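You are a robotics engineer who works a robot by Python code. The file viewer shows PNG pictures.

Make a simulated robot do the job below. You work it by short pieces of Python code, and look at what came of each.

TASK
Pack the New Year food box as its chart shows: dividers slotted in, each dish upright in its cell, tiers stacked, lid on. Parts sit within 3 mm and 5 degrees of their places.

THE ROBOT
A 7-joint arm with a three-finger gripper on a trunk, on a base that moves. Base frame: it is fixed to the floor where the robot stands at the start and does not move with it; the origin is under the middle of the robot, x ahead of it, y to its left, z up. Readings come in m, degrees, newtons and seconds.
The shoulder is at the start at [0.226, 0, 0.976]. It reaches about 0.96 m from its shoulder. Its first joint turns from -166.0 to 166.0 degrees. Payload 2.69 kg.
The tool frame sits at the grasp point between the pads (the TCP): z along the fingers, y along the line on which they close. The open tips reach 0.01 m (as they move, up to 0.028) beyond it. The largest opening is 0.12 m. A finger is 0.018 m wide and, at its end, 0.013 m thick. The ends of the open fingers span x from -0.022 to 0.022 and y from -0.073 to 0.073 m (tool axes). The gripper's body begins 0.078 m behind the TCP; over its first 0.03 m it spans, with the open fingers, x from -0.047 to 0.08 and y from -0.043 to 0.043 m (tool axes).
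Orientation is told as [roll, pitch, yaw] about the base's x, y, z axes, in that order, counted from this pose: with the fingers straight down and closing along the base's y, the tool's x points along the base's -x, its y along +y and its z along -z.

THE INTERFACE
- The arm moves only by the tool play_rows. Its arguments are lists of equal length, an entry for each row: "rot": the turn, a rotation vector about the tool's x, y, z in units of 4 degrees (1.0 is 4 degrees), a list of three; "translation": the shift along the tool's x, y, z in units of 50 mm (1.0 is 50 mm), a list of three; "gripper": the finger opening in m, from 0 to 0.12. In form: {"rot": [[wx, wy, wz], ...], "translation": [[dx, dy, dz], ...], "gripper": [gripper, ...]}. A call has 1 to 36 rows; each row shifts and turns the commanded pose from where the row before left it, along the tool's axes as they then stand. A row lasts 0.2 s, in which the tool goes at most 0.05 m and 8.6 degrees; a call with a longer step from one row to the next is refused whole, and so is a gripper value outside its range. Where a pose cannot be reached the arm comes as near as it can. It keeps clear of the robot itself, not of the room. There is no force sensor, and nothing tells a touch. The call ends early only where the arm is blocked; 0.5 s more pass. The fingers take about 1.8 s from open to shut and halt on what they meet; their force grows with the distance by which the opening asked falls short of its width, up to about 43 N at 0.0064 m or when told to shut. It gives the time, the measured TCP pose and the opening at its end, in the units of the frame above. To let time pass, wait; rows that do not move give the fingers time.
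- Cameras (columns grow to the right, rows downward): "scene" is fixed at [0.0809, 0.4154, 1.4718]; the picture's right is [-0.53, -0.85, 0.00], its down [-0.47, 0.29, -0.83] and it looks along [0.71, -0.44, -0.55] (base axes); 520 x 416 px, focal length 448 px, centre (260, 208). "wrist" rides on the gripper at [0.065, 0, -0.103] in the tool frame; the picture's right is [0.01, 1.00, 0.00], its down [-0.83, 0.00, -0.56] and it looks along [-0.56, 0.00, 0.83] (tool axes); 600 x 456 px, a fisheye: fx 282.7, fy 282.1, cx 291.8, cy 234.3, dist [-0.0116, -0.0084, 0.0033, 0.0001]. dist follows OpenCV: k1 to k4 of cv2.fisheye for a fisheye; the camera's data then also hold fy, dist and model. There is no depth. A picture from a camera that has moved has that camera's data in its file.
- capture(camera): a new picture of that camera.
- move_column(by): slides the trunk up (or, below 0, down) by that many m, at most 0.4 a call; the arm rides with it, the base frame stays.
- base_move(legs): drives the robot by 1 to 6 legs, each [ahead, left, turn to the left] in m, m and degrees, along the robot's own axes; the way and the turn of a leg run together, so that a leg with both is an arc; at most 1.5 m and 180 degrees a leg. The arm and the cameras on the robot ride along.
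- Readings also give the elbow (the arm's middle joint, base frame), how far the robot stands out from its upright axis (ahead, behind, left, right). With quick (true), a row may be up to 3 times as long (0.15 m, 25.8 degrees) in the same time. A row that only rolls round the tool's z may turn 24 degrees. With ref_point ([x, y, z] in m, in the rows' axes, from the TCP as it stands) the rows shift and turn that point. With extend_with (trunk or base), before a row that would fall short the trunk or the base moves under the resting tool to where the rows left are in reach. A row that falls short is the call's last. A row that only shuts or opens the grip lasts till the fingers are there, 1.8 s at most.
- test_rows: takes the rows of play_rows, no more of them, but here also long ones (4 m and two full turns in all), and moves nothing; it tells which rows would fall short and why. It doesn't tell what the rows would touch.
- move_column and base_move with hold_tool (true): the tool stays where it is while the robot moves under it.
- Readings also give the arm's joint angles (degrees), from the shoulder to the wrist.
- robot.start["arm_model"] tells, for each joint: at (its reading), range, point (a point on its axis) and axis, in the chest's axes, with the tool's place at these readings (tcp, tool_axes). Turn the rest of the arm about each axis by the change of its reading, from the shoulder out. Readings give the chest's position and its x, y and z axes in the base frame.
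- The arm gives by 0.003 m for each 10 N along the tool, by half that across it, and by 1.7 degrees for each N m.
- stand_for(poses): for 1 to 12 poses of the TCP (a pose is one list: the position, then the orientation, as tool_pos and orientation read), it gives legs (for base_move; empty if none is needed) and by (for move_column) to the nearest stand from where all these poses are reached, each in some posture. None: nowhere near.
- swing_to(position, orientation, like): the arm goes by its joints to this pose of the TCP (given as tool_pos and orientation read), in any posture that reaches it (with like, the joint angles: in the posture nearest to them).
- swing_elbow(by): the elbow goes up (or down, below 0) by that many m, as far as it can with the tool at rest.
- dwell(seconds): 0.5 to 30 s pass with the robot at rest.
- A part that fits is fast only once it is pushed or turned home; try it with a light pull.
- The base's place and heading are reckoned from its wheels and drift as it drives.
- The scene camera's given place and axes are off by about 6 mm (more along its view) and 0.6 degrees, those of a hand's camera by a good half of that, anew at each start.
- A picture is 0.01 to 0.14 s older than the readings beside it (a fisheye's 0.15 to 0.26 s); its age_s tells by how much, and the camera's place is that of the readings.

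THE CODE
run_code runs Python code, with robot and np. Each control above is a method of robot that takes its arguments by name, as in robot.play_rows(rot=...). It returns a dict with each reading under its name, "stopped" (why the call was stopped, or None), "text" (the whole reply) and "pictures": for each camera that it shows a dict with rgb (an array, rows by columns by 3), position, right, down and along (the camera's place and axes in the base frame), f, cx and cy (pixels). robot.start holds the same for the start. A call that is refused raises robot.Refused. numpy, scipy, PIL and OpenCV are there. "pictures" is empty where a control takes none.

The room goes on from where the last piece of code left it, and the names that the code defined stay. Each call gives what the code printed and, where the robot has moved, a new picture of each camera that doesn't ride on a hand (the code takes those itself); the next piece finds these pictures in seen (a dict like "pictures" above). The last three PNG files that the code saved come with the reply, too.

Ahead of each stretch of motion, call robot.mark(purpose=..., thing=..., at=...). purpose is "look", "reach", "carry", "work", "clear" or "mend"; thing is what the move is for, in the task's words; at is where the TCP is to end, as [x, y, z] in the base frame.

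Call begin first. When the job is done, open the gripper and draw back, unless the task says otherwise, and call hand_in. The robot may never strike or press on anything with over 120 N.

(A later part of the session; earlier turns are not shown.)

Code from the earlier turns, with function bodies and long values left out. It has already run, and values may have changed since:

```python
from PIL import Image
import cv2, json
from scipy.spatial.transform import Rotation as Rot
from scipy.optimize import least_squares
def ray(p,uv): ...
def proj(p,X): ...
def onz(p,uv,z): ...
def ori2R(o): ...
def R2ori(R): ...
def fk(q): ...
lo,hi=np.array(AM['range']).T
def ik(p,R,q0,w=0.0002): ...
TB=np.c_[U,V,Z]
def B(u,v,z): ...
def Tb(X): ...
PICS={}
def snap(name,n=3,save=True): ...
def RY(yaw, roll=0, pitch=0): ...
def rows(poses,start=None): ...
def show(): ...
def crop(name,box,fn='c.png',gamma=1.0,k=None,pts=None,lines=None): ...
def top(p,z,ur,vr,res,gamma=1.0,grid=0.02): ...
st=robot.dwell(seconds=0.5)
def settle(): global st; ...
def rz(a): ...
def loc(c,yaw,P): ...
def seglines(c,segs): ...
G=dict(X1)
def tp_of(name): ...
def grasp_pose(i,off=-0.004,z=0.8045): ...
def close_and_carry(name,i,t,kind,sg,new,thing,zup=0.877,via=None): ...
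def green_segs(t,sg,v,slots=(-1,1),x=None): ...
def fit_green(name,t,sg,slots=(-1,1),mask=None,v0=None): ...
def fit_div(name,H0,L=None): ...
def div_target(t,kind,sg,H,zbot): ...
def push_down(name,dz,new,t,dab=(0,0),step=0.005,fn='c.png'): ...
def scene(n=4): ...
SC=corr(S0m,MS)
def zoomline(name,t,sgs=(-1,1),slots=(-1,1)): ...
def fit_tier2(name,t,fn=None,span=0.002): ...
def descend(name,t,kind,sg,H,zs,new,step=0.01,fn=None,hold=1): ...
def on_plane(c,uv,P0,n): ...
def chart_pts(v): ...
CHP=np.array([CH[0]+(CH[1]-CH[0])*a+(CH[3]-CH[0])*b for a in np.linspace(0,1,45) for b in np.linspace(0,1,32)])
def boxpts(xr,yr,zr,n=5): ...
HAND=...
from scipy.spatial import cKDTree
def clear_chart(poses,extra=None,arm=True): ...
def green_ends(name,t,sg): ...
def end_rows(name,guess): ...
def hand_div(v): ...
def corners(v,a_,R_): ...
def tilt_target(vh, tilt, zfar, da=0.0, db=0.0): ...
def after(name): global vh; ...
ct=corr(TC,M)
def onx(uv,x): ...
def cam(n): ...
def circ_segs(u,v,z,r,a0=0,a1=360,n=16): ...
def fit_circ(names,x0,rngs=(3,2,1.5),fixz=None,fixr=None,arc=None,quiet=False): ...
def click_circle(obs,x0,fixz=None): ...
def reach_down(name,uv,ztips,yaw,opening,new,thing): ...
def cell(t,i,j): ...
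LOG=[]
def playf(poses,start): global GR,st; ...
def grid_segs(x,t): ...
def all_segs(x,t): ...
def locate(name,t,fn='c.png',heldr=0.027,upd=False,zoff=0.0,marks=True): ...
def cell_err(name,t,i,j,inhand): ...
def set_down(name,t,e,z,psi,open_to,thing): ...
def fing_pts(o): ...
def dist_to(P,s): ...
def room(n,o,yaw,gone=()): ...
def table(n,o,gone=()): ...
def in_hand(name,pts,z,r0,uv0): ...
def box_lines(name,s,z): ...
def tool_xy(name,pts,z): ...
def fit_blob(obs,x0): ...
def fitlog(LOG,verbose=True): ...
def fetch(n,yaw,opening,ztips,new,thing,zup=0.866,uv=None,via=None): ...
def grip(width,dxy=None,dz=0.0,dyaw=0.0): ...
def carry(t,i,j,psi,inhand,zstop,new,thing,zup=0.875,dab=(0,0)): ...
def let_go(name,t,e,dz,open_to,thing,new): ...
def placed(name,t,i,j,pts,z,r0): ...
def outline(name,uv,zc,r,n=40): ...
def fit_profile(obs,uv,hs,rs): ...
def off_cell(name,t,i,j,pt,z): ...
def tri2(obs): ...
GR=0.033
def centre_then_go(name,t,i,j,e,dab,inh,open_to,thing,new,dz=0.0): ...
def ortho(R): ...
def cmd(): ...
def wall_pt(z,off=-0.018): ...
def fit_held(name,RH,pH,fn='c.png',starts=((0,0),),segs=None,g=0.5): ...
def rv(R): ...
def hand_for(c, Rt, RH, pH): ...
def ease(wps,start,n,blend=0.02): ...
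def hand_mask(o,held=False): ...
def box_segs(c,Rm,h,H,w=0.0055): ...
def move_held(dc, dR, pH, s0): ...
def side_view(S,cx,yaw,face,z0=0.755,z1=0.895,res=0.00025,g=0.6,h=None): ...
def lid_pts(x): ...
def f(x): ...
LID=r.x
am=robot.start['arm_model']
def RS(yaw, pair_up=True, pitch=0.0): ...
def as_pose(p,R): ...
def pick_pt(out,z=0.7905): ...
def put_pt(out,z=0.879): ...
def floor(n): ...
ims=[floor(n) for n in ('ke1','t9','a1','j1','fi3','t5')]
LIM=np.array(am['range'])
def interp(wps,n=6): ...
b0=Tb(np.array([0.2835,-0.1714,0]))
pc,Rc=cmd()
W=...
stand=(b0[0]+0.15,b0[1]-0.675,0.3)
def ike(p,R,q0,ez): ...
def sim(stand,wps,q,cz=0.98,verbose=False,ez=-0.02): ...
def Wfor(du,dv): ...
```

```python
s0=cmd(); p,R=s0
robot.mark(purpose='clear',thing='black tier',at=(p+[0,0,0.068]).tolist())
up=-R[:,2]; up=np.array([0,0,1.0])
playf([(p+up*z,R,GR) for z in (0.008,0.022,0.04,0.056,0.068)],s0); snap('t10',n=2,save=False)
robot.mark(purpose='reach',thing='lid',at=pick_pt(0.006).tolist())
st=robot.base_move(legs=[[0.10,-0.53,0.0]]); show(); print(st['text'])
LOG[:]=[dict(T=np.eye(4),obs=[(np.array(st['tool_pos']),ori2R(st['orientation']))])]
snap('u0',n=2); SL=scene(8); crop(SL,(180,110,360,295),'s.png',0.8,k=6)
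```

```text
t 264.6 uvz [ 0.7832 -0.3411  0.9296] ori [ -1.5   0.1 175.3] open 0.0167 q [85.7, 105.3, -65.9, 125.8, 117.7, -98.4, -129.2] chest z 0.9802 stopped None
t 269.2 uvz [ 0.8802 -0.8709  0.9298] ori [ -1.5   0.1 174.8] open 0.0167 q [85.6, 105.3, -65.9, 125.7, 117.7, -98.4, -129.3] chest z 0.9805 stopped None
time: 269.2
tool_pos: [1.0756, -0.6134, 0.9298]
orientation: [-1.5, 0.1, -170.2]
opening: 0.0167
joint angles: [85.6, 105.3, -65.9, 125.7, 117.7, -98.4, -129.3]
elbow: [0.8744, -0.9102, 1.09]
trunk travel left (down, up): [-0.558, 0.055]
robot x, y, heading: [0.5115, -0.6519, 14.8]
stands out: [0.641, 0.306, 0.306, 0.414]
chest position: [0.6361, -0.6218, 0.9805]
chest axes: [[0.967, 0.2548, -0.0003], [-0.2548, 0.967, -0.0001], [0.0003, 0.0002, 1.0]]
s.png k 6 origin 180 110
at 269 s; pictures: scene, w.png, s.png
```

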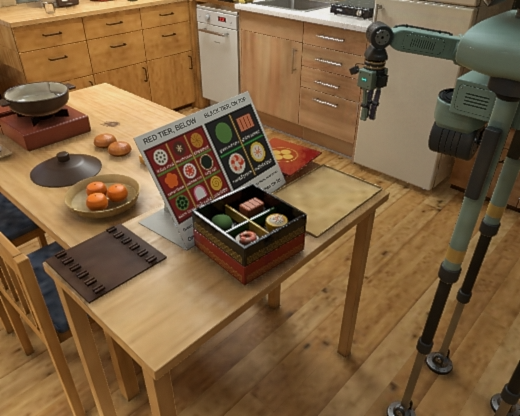

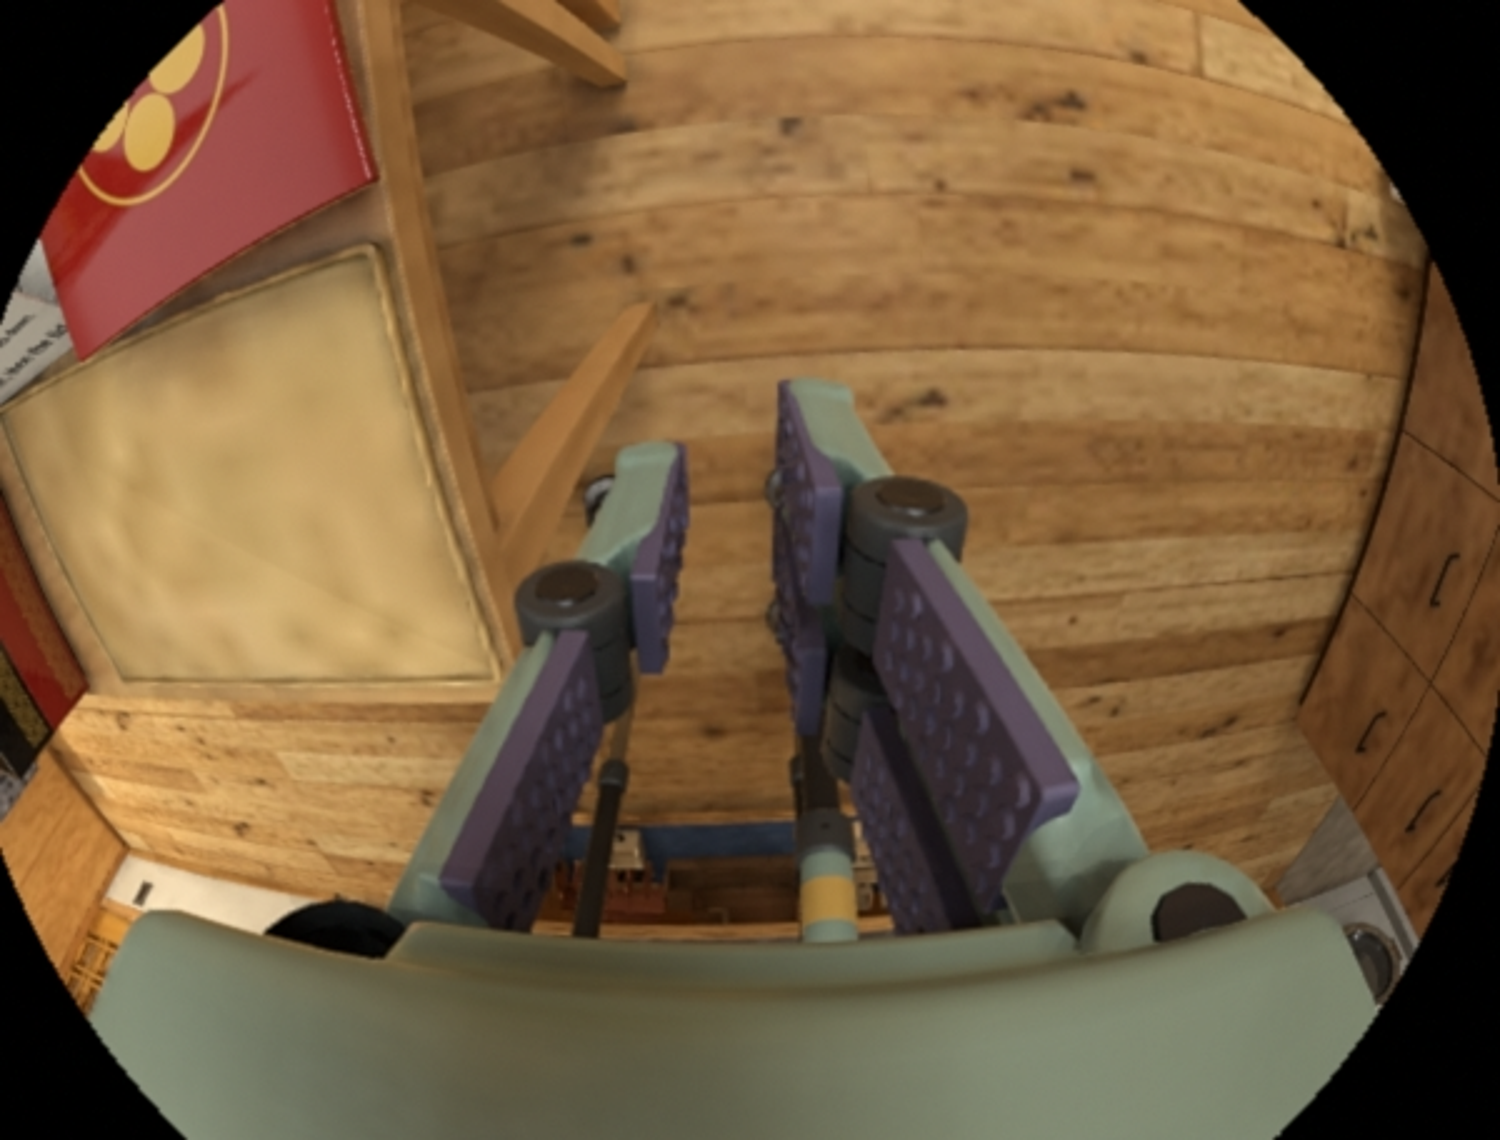

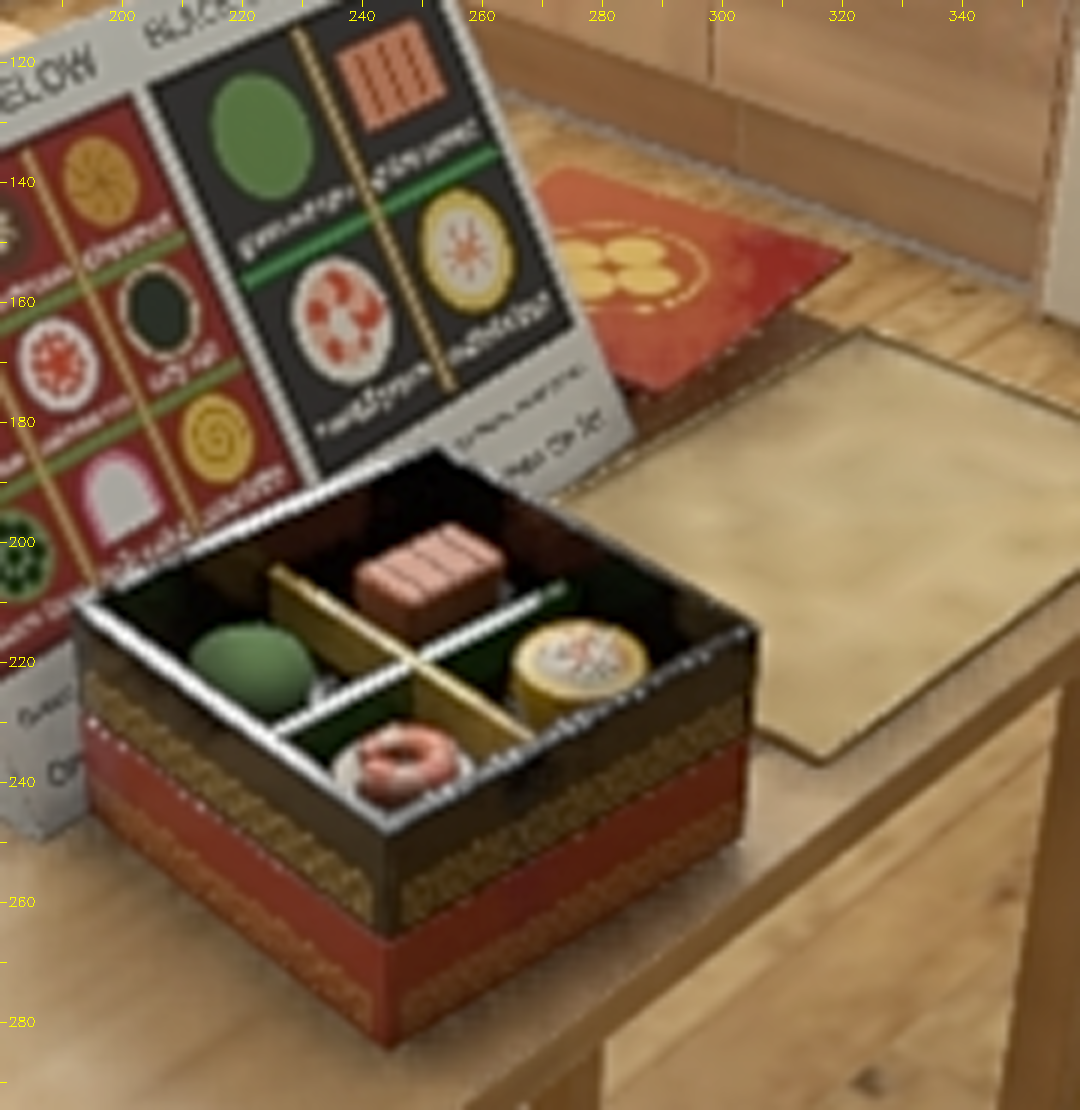

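```python
snap('u0',n=3,save=False); crop('u0',(10,0,170,160),'c.png',0.8,k=7)
K=np.array([np.r_[loc(LID[:2],LID[2],[i*LID[5],j*LID[5],0])[:2],LID[3]] for i,j in ((-1,-1),(-1,1),(1,1),(1,-1))])
crop('u0',(10,0,170,160),'c.png',0.8,k=7,lines=seglines(cam('u0'),[(K[i],K[(i+1)%4]) for i in range(4)]))
s0=cmd(); p,R=s0; tp=pick_pt(0.075,0.7925); Rx=lambda a:TB@Rot.from_rotvec([np.radians(a),0,0]).as_matrix()@TB.T
def Rs(s): return rz(LID[2]*s)@Rx(90*s)@RY(174.8*(1-s))
n=26; P_=[]
for i in range(1,n+1):
    x=i/n; s=np.interp(x,[0,0.04,0.96,1],[0,0.025,0.975,1]); q_=0.5-0.5*np.cos(np.pi*x)
    pos=p+(tp-p)*q_+B(0,-0.035,0.02)*np.sin(np.pi*q_); P_.append((pos,Rs(s),0.021))
print(np.abs(P_[-1][1]-RS(LID[2])).max())
rw=rows(P_,s0); print(np.linalg.norm(rw['rot'],axis=1).max()*4, robot.test_rows(**rw)['text'])
bs=Tb(np.array([0.5115,-0.6519,0])); o=sim((bs[0],bs[1],-0.2),[(a_,b_) for a_,b_,_ in P_[1::3]],np.array(st['joint angles']),verbose=True)
for a_,b_,_ in P_[1::3]:
    Q=Tb(HAND@b_.T+a_); print(Q[:,1].max().round(3),Q[:,2].min().round(3),end=' | ')
```

```text
c.png k 7 origin 10 0
c.png k 7 origin 10 0
2.220446049250313e-16
7.778734651071976 every row is in reach
[ 0.883 -0.872  0.929] [  77.   87.  -57.  124.  111. -115. -113.] 0.0000 elbow [ 0.66 -1.11  0.98] wrist [ 0.88 -0.89  1.16]
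[ 0.897 -0.875  0.923] [  80.   84.  -58.  119.  114. -110.  -98.] 0.0000 elbow [ 0.64 -1.11  0.96] wrist [ 0.9  -0.94  1.15]
[ 0.922 -0.881  0.913] [  82.   84.  -64.  112.  119. -102.  -87.] 0.0000 elbow [ 0.63 -1.12  0.96] wrist [ 0.93 -0.99  1.12]
[ 0.954 -0.882  0.896] [ 82.  85. -71. 104. 126. -95. -75.] 0.0000 elbow [ 0.63 -1.11  0.96] wrist [ 0.96 -1.03  1.08]
[ 0.988 -0.874  0.873] [ 79.  86. -79.  96. 134. -89. -64.] 0.0000 elbow [ 0.65 -1.11  0.96] wrist [ 1.   -1.05  1.03]
[ 1.022 -0.856  0.844] [ 74.  87. -89.  87. 146. -84. -55.] 0.0000 elbow [ 0.68 -1.1   0.96] wrist [ 1.04 -1.06  0.96]
[ 1.049 -0.835  0.817] [ 68.  88. -99.  78. 160. -82. -47.] 0.0000 elbow [ 0.72 -1.08  0.96] wrist [ 1.07 -1.06  0.9 ]
[ 1.067 -0.82   0.799] [ 63.  80. -98.  70. 164. -87. -29.] 0.0000 elbow [ 0.74 -1.06  0.91] wrist [ 1.09 -1.05  0.84]
[ 1.073 -0.814  0.792] [ 60.  72. -92.  63. 164. -93. -10.] 0.0001 elbow [ 0.75 -1.04  0.87] wrist [ 1.1  -1.05  0.79]
-0.824 0.896 | -0.824 0.884 | -0.832 0.87 | -0.84 0.856 | -0.837 0.833 | -0.814 0.796 | -0.794 0.766 | -0.784 0.75 | -0.784 0.748 |
at 269 s; pictures: scene, c.png
```

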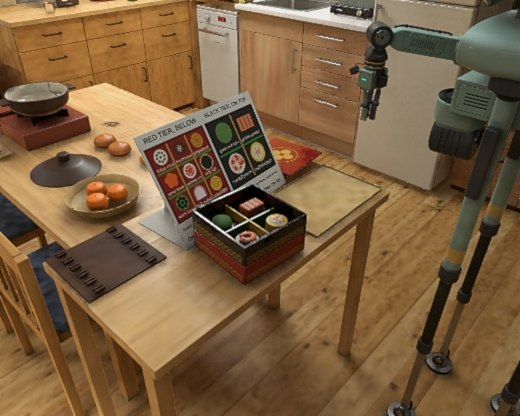

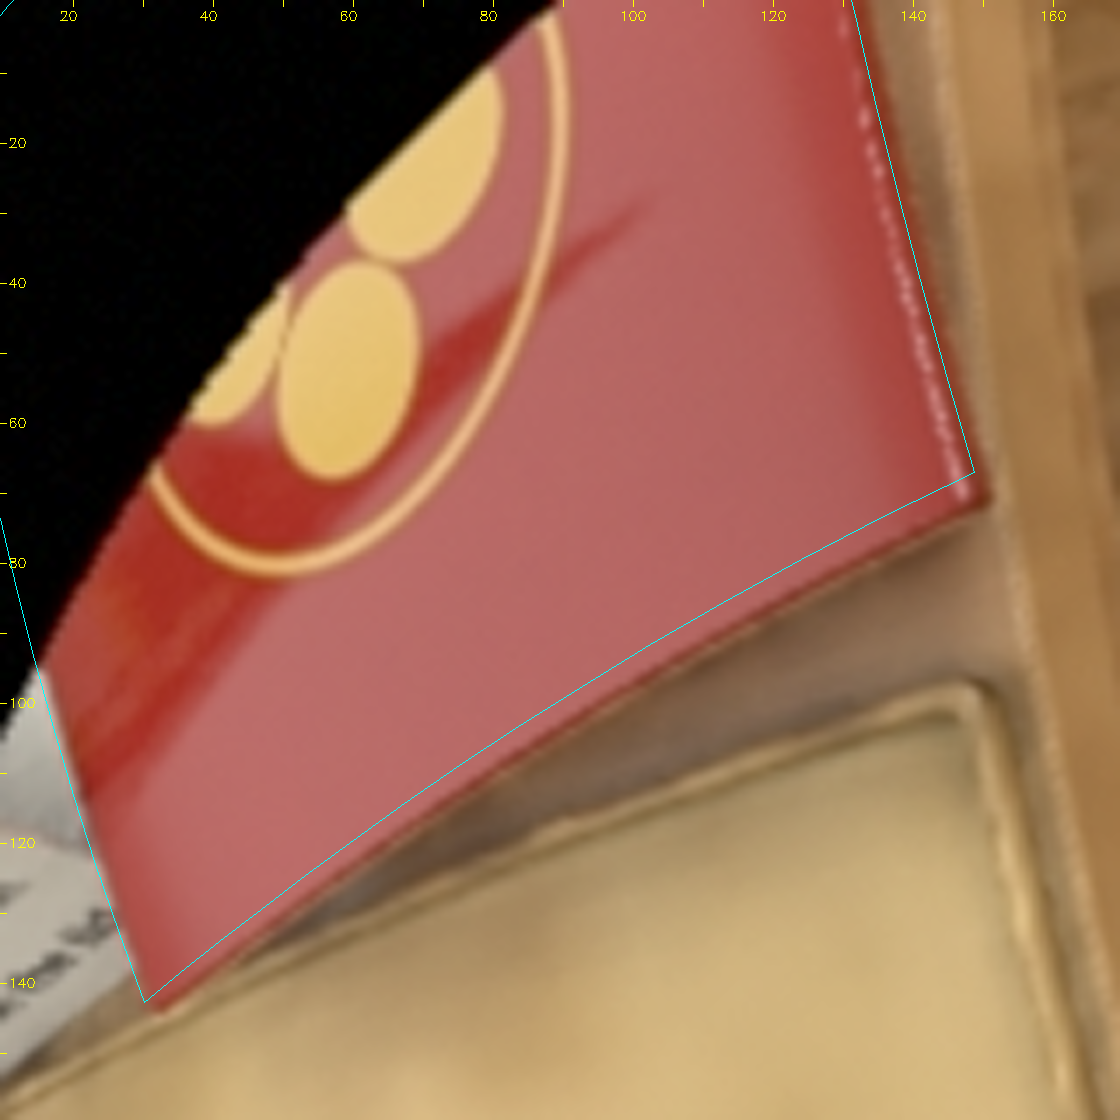

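```python
X=Tb(onz(cam('u0'),[(147.3,70.7),(31.3,143.7),(129.9,3)],0.794)); print(X.round(4),np.linalg.norm(X[0]-X[1]))
yw1=np.degrees(np.arctan2(X[0,0]-X[1,0],X[1,1]-X[0,1])); yw2=np.degrees(np.arctan2(X[2,1]-X[0,1],X[2,0]-X[0,0])); print(yw1,yw2)
LID0=LID.copy(); LID[2]=(yw1+yw2)/2; LID[5]=0.0973; LID[:2]=(X[0]+rz(LID[2])@[LID[5],LID[5],0])[:2]; print(LID)
tp=pick_pt(0.073,0.7915); P_=[]
for i in range(1,n+1):
    x=i/n; s=np.interp(x,[0,0.04,0.96,1],[0,0.025,0.975,1]); q_=0.5-0.5*np.cos(np.pi*x)
    pos=p+(tp-p)*q_+B(0,-0.035,0.02)*np.sin(np.pi*q_); P_.append((pos,Rs(s),0.021))
assert 'every row' in robot.test_rows(**rows(P_,s0))['text']
robot.mark(purpose='reach',thing='lid',at=pick_pt(0.006).tolist())
playf(P_,s0); settle(); snap('u1',n=3,save=False); print(Tb(np.array(st['elbow'])),Tb(tp))
def upright(name,fn='w.png',g=0.6,k=2.5,box=None,lines=None):
    p=PICS[name]; im=(255*(p['rgb']/255.)**g).astype(np.uint8); x0,y0,x1,y1=box or (0,0,600,456)
    im=cv2.resize(im[y0:y1,x0:x1],None,fx=k,fy=k,interpolation=cv2.INTER_CUBIC)
    T=lambda q:(int(round((q[0]-x0+.5)*k-.5)),int(round((q[1]-y0+.5)*k-.5)))
    for L in lines or []:
        for a,b in zip(L[:-1],L[1:]): cv2.line(im,T(a),T(b),(0,255,255),1)
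    Image.fromarray(np.ascontiguousarray(np.rot90(im))).save(fn)
upright('u1')
```

```text
[[ 0.9625 -0.751   0.794 ]
 [ 0.9381 -0.5592  0.794 ]
 [ 1.0343 -0.7419  0.794 ]] 0.19330834118828938
7.2749230704170404 7.210420584863712
[ 1.0468 -0.6422  7.2427  0.7941  0.0055  0.0973]
t 275.0 uvz [ 1.0684 -0.8117  0.7901] ori [90.   0.   7.2] open 0.021 q [60.4, 60.1, -75.4, 66.2, 147.0, -95.6, 0.0] chest z 0.9811 stopped None
t 275.5 uvz [ 1.0685 -0.8118  0.79  ] ori [89.9 -0.1  7.2] open 0.021 q [60.4, 60.1, -75.4, 66.2, 147.0, -95.6, -0.1] chest z 0.9811 stopped None
[ 0.7384 -1.0249  0.8112] [ 1.0683 -0.8111  0.7915]
at 276 s; pictures: scene, w.png
```

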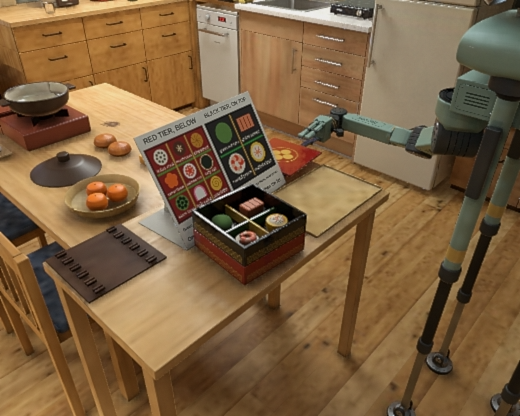

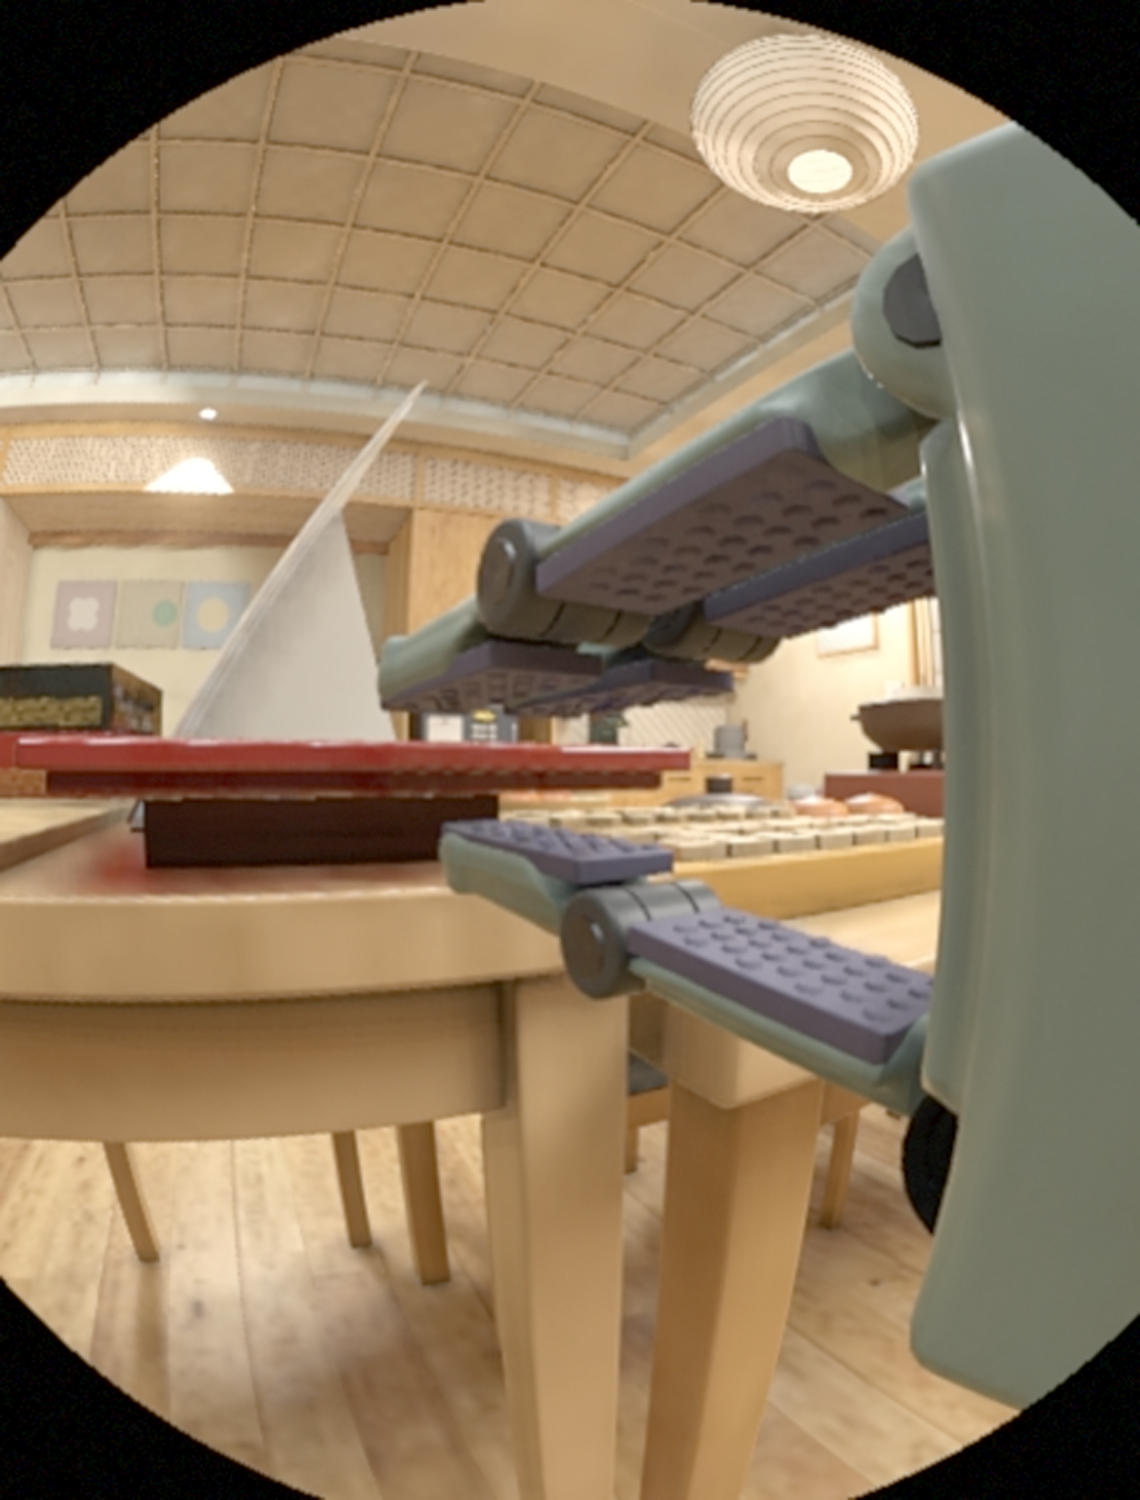

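```python
upright('u1','w.png',0.6,k=10,box=(260,0,330,140)); upright('u1','c.png',0.6,k=10,box=(260,150,330,300))
# rot90: picture column c (in the crop) -> row (W-1-c); picture row r -> column r
def unrot(X,Y,box,k):
    x0,y0,x1,y1=box; return (x0+((x1-x0)*k-1-Y+.5)/k-.5, y0+(X+.5)/k-.5)
```

```text
at 276 s; pictures: w.png, c.png
```

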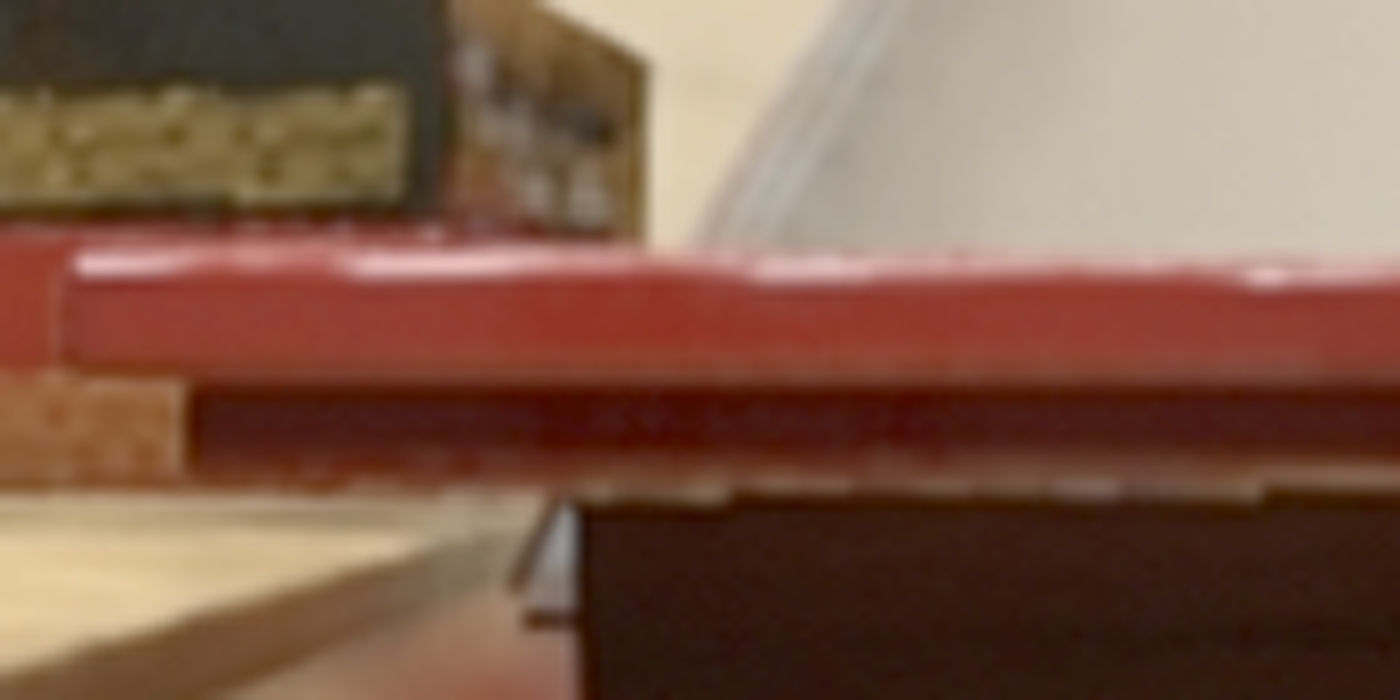

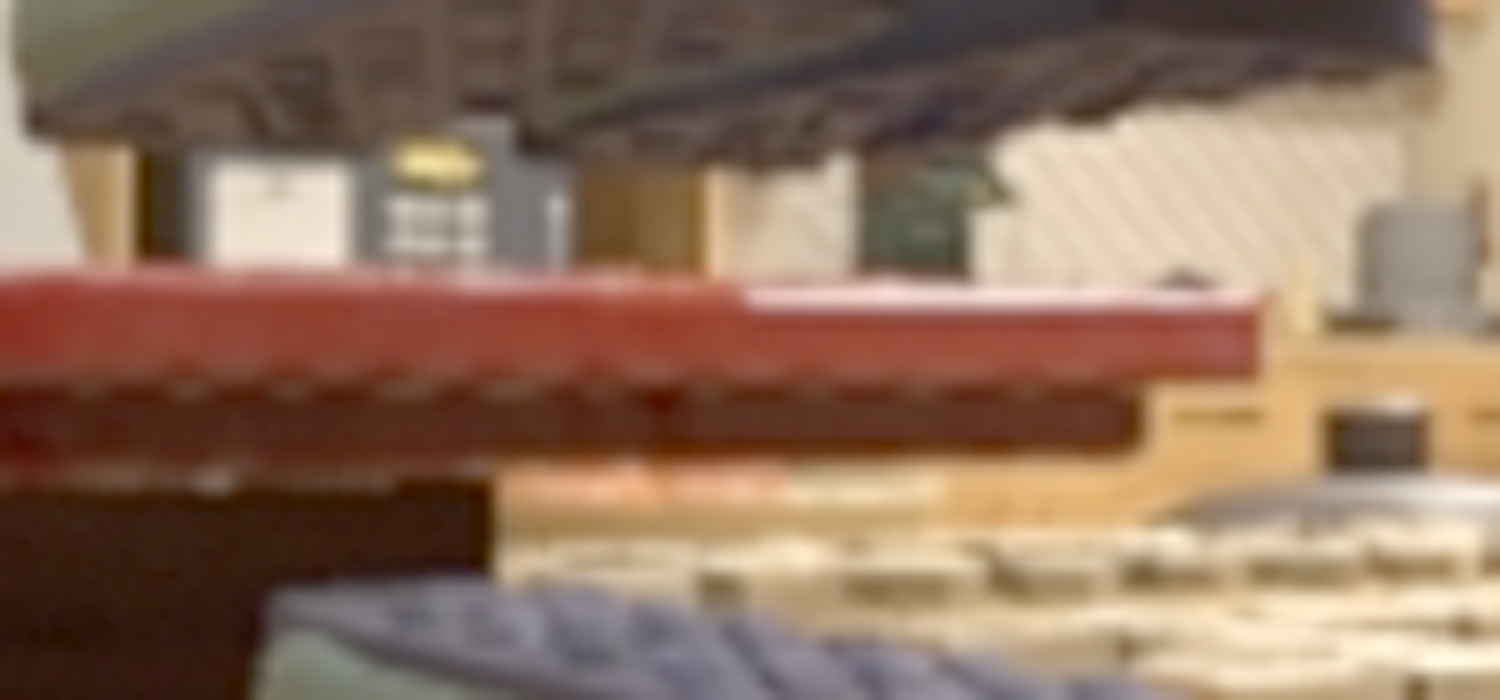

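```python
bA,bB=(260,0,330,140),(260,150,330,300)
def tray(X,Y,box,k=10): return ray(ct,[unrot(X,Y,box,k)])[0]
oc=ct['position']; print(oc)
dn,df=tray(62,312,bA),tray(1262,335,bB)
zz=2*0.0973/(dn[0]/dn[2]-df[0]/df[2]); print('edge z',oc[2]+zz,'centre x',oc[0]+zz*(dn[0]/dn[2]+df[0]/df[2])/2)
at=lambda d,z:oc+d*z/d[2]
for nm,X_,Y_,b_,dz in (('near top',62,250,bA,0),('near bot',62,375,bA,0),('far top',1262,290,bB,0),('far bot',1262,380,bB,0),('plug near',190,485,bA,0.007),('plug far',1145,452,bB,0.007),('mid top',700,256,bA,0),('mid bot',700,378,bA,0),('mid plug',700,485,bA,0.007)):
    print(nm,(at(tray(X_,Y_,b_),zz+dz)*1e3).round(1))
print('table edge y',(at(ray(ct,[unrot(300,903,(0,0,600,456),2.5)])[0],zz+0.008)*1e3).round(1))
a,R=tp_of('u1'); print(a,R2ori(R))
print('rest',Tb(onz(cam('u1'),[unrot(147,869,(0,0,600,456),2.5),unrot(440,862,(0,0,600,456),2.5)],0.760)).round(3))
```

```text
[ 0.0604 -0.0004 -0.0979]
edge z 0.07248779066865148 centre x 0.0024906813813152587
near top [99.9  6.7 72.5]
near bot [99.8 -0.3 72.5]
far top [-94.8   6.8  72.5]
far bot [-94.8  -0.5  72.5]
plug near [92.8 -6.7 79.5]
plug far [-88.2  -6.4  79.5]
mid top [59.6  6.5 72.5]
mid bot [59.6 -0.4 72.5]
mid plug [59.6 -6.8 79.5]
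table edge y [ 28.  -34.3  80.5]
[ 1.0689 -0.812   0.7897] [90.0632 -0.021   7.2168]
rest [[ 0.985 -0.7    0.76 ]
 [ 1.078 -0.7    0.76 ]]
at 276 s; pictures: none, as the robot has not moved
```

```python
s0=cmd(); p,R=s0; print(Tb(p)); tp=p+R@[0.0025,0.0,0.0685]
P_=[(p+(tp-p)*s,R,0.023) for s in (0.15,0.42,0.68,0.88,1.0,1.0)]
assert 'every row' in robot.test_rows(**rows(P_,s0))['text']
playf(P_,s0); snap('u2',n=2,save=False); upright('u2',k=3,box=(180,0,400,400)); print(Tb(np.array(st['elbow'])))
```

```text
[ 1.0683 -0.8115  0.7907]
t 277.0 uvz [ 1.0564 -0.7456  0.7899] ori [89.8  0.   7.2] open 0.0228 q [60.8, 54.4, -73.5, 78.1, 141.2, -87.7, 6.1] chest z 0.9773 stopped None
[ 0.7248 -1.0087  0.775 ]
at 277 s; pictures: scene, w.png
```

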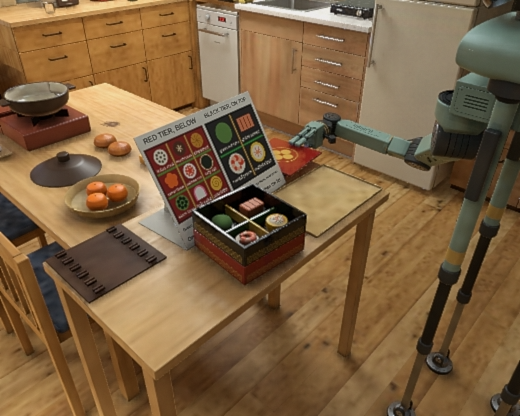

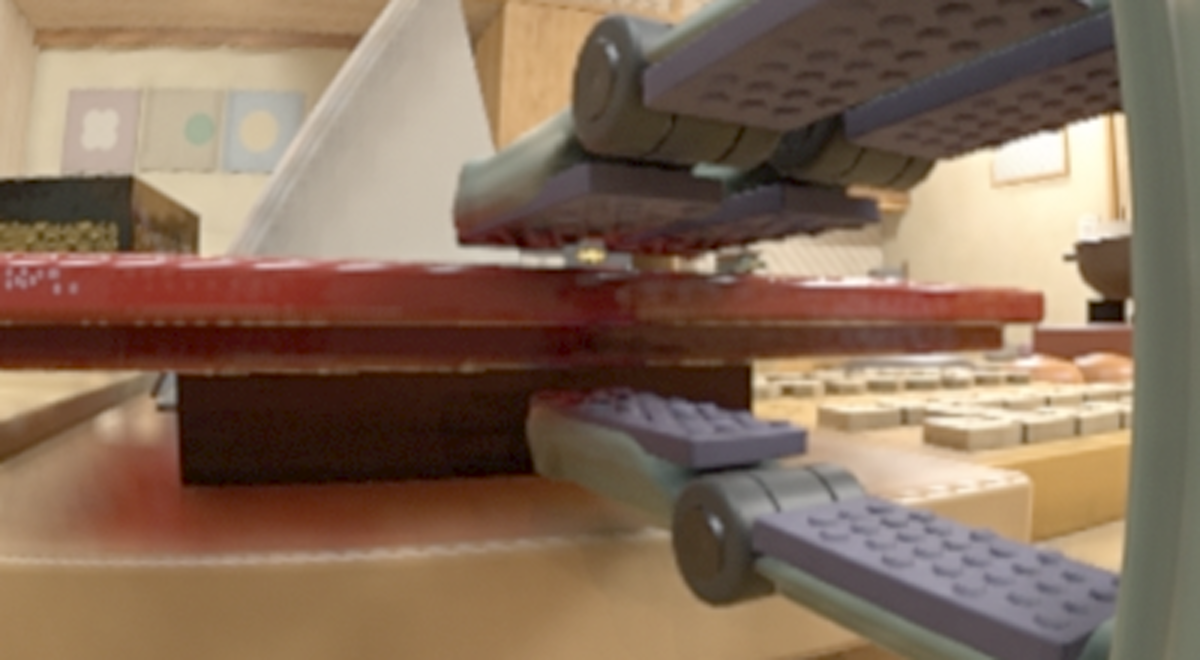

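```python
s0=cmd(); p,R=s0; p1=p+[0,0,0.0007]
playf([(p1,R,0.0),(p1,R,0.0),(p1,R,0.0)],s0); snap('u3',n=2,save=False); assert st['opening']>0.008
robot.mark(purpose='carry',thing='lid',at=put_pt(0.031).tolist())
playf([(p1+[0,0,z]-R[:,2]*b,R,0.0) for z,b in ((0.003,0.0005),(0.008,0.002),(0.013,0.005),(0.016,0.008))],(p1,R)); settle()
snap('u4',n=3,save=False); upright('u3','c.png',k=4,box=(220,0,360,380)); upright('u4',k=4,box=(220,0,360,380)); print(Tb(np.array(st['elbow'])))
SL2=scene(8); crop(SL2,(250,105,350,185),'s.png',0.8,k=10)
```

```text
t 278.4 uvz [ 1.057  -0.7434  0.7916] ori [89.8  0.   7.2] open 0.0139 q [60.8, 54.4, -73.4, 78.2, 141.2, -87.7, 6.2] chest z 0.9772 stopped None
t 279.7 uvz [ 1.058  -0.7522  0.8065] ori [90.   0.3  7.3] open 0.0139 q [61.0, 55.3, -72.2, 78.4, 141.9, -88.3, 7.8] chest z 0.9772 stopped None
t 280.2 uvz [ 1.0581 -0.7522  0.8069] ori [89.9  0.2  7.2] open 0.0139 q [61.0, 55.4, -72.2, 78.4, 141.9, -88.3, 7.9] chest z 0.9772 stopped None
[ 0.7277 -1.0145  0.7832]
s.png k 10 origin 250 105
at 280 s; pictures: scene, c.png, w.png, s.png
```

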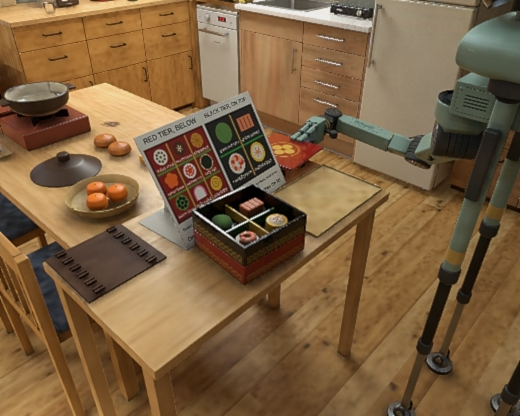

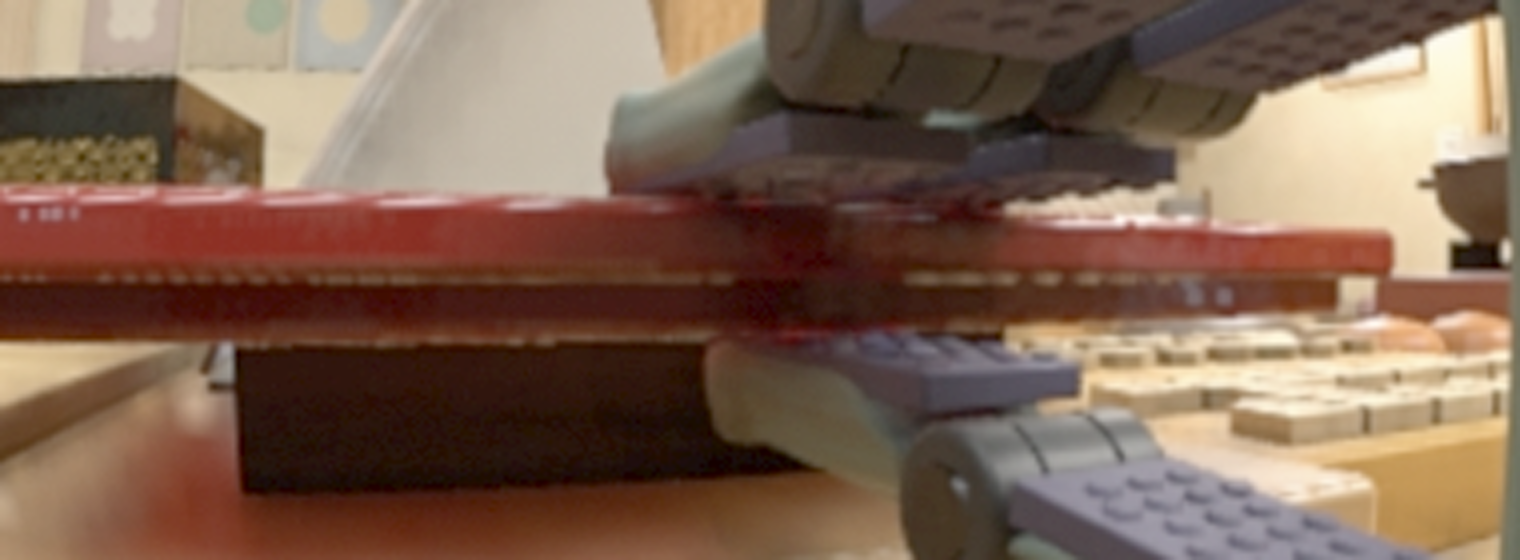

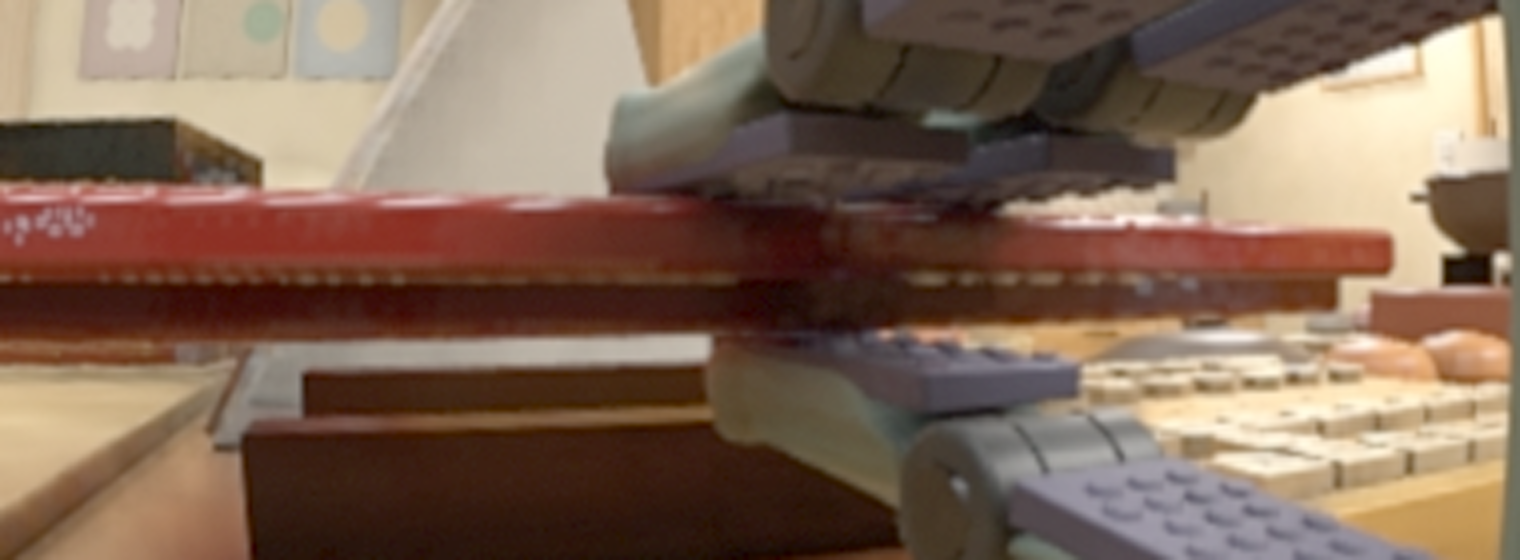

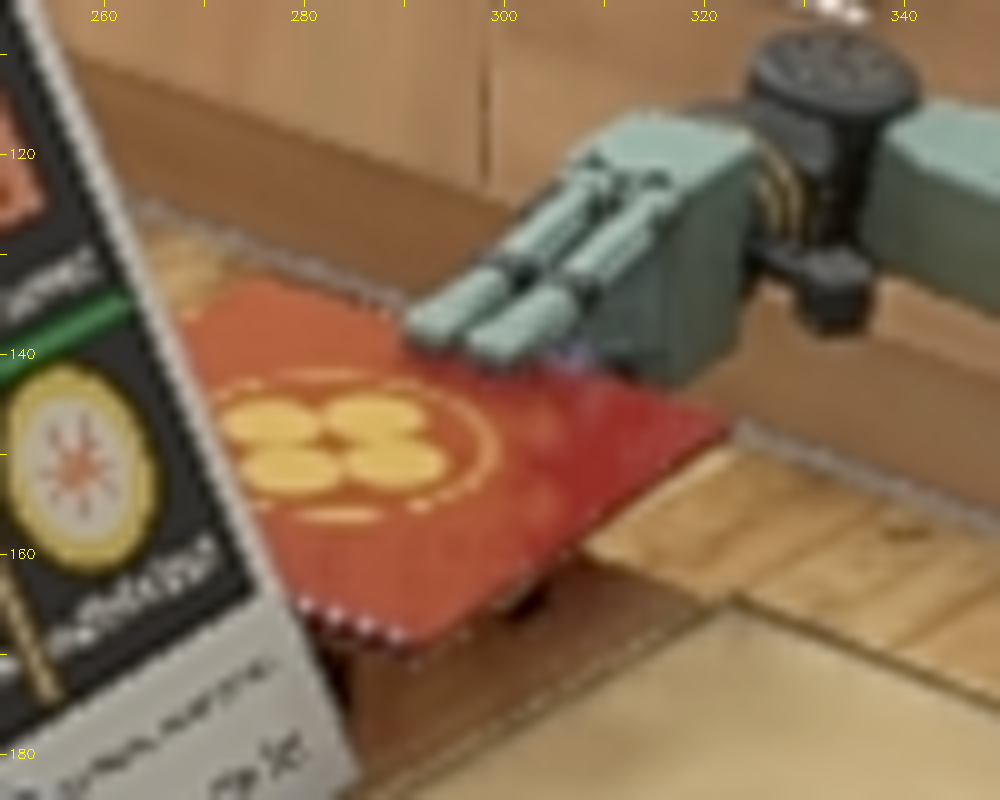

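```python
bC=(220,0,360,380)
dfar=tray(1392,253,bC,4); zE=0.0035; Q=at(dfar,zE-oc[2]); print('far corner in hand',(Q*1e3).round(1))
for z_ in (0.002,0.005): print((at(dfar,z_-oc[2])*1e3).round(1))
# lid in the hand: origin at the middle of the flange's underside
RL=RS(0).T@TB; pL=np.array([0.0,0.0,zE+0.0973])
lidpts=np.array([[i*0.0973,j*0.0973,z] for i in np.linspace(-1,1,21) for j in np.linspace(-1,1,21) if max(abs(i),abs(j))>0.95 for z in (0.0065,-0.0065)])@RL.T+pL
s0=cmd(); print('lid centre',Tb(s0[0]+s0[1]@pL))
W=[hand_for(np.array(c),rz(y_),RL,pL) for c,y_ in (((1.035,-0.69,0.835),3.5),((0.90,-0.69,0.895),-2.5),((0.81,-0.645,0.91),G['by']))]
P_=ease(W,s0,15,blend=0.025)
tree=cKDTree(CHP)
print([round(tree.query(Tb(lidpts@R_.T+p_))[0].min(),3) for p_,R_,_ in P_])
print(robot.test_rows(**rows(P_,s0))['text'])
```

```text
far corner in hand [-95.6   2.5   3.5]
[-93.3   2.5   2. ]
[-97.9   2.6   5. ]
lid centre [ 1.0453 -0.6522  0.8068]
[np.float64(0.01), np.float64(0.017), np.float64(0.027), np.float64(0.036), np.float64(0.04), np.float64(0.04), np.float64(0.041), np.float64(0.043), np.float64(0.047), np.float64(0.055), np.float64(0.067), np.float64(0.081), np.float64(0.093), np.float64(0.1), np.float64(0.103)]
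every row is in reach
at 280 s; pictures: scene
```

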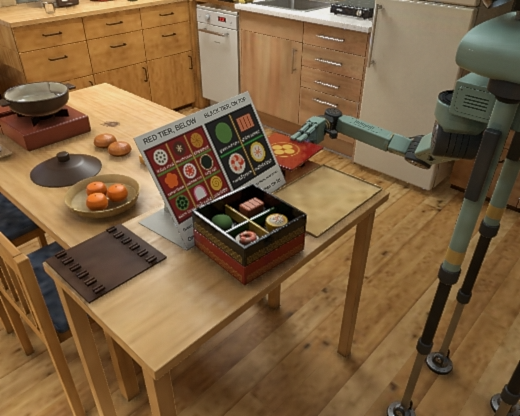

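```python
playf(P_,s0); el=Tb(np.array(st['elbow'])); print('elbow',el,st['text'])
snap('u5',n=2,save=False); upright('u5',k=3,box=(180,0,400,400))
```

```text
t 283.5 uvz [ 0.8004 -0.7443  0.9106] ori [90.3  0.1 -4.6] open 0.0139 q [115.5, 45.9, -86.8, 138.7, 139.8, -75.9, 34.6] chest z 0.9769 stopped None
elbow [ 0.4716 -1.0144  0.7245] time: 283.5
tool_pos: [0.9658, -0.5118, 0.9106]
orientation: [90.3, 0.1, 10.4]
opening: 0.0139
joint angles: [115.5, 45.9, -86.8, 138.7, 139.8, -75.9, 34.6]
elbow: [0.7181, -0.8578, 0.7245]
joints allow a turn about the tool's z of: [160.0, -230.0]
trunk travel left (down, up): [-0.553, 0.06]
robot x, y, heading: [0.5115, -0.652, 14.8]
stands out: [0.514, 0.306, 0.306, 0.324]
chest position: [0.635, -0.6226, 0.9769]
chest axes: [[0.967, 0.2548, -0.0001], [-0.2548, 0.967, 0.0], [0.0001, 0.0001, 1.0]]
at 284 s; pictures: scene, w.png
```

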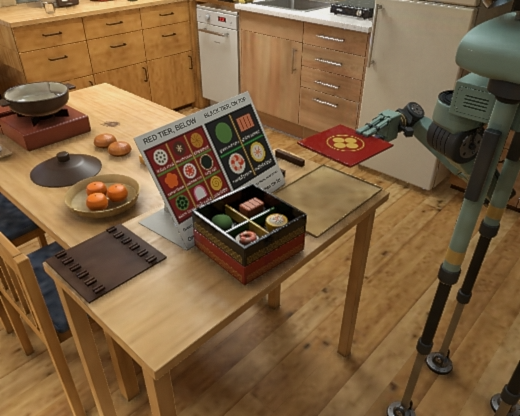

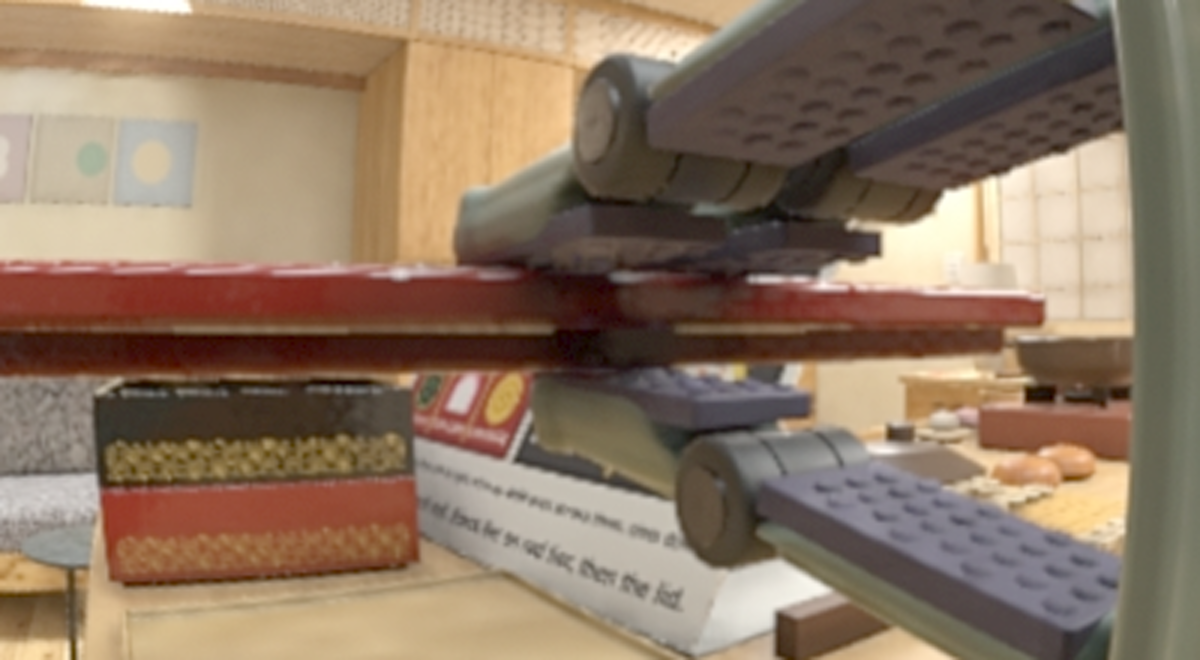

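```python
bD=(180,0,400,400)
def lid_now(name):
    a,R=tp_of(name); return a+R@pL,R@RL
c=cam('u5'); uvs=[unrot(*q,bD,3) for q in ((100,490),(414,478))]
def f(x): return (proj(c,np.array([TB@np.r_[loc(x[:2],G['by'],[i*G['h'],-G['h'],0])[:2],0.8186] for i in (-1,1)]))-uvs).ravel()
r=least_squares(f,[0.805,-0.247],x_scale=1e-3); print('stack',r.x,r.fun.round(1))
cl,Rl=lid_now('u5'); print('lid',cl,rv(Rl))
stack=np.r_[r.x[0],0.5*(r.x[1]-0.247)]
d=loc(stack,G['by'],[0,-0.035,0])[:2]-cl[:2]; leg=rz(0.2)[:2,:2]@d; print(leg)
assert abs(leg[0])<0.02 and abs(leg[1]-0.362)<0.012
st=robot.base_move(legs=[[float(leg[0]),float(leg[1]),0.0]]); show(); print('elbow',Tb(np.array(st['elbow'])))
settle(); LOG[:]=[dict(T=np.eye(4),obs=[(np.array(st['tool_pos']),ori2R(st['orientation']))])]
snap('u6',n=3,save=False); upright('u6',k=3,box=(60,0,360,400))
SL3=scene(12); crop(SL3,(180,150,330,295),'s.png',0.7,k=8)
```

```text
stack [ 0.8089 -0.2459] [ 0.3 -0.4  0.6  0.4]
lid [ 0.8089 -0.6436  0.9104] [ 0.14 -0.01 -4.6 ]
[-0.0043  0.3623]
t 287.0 uvz [ 0.7982 -0.3733  0.911 ] ori [90.3  0.1 -4.5] open 0.0139 q [115.5, 45.9, -86.8, 138.7, 139.9, -76.0, 34.6] chest z 0.9765 stopped None
elbow [ 0.4715 -0.6442  0.7286]
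t 287.5 uvz [ 0.7982 -0.3728  0.9109] ori [90.1  0.1 -4.4] open 0.0139 q [115.5, 45.9, -86.8, 138.7, 139.9, -75.9, 34.6] chest z 0.9765 stopped None
s.png k 8 origin 180 150
at 288 s; pictures: scene, w.png, s.png
```

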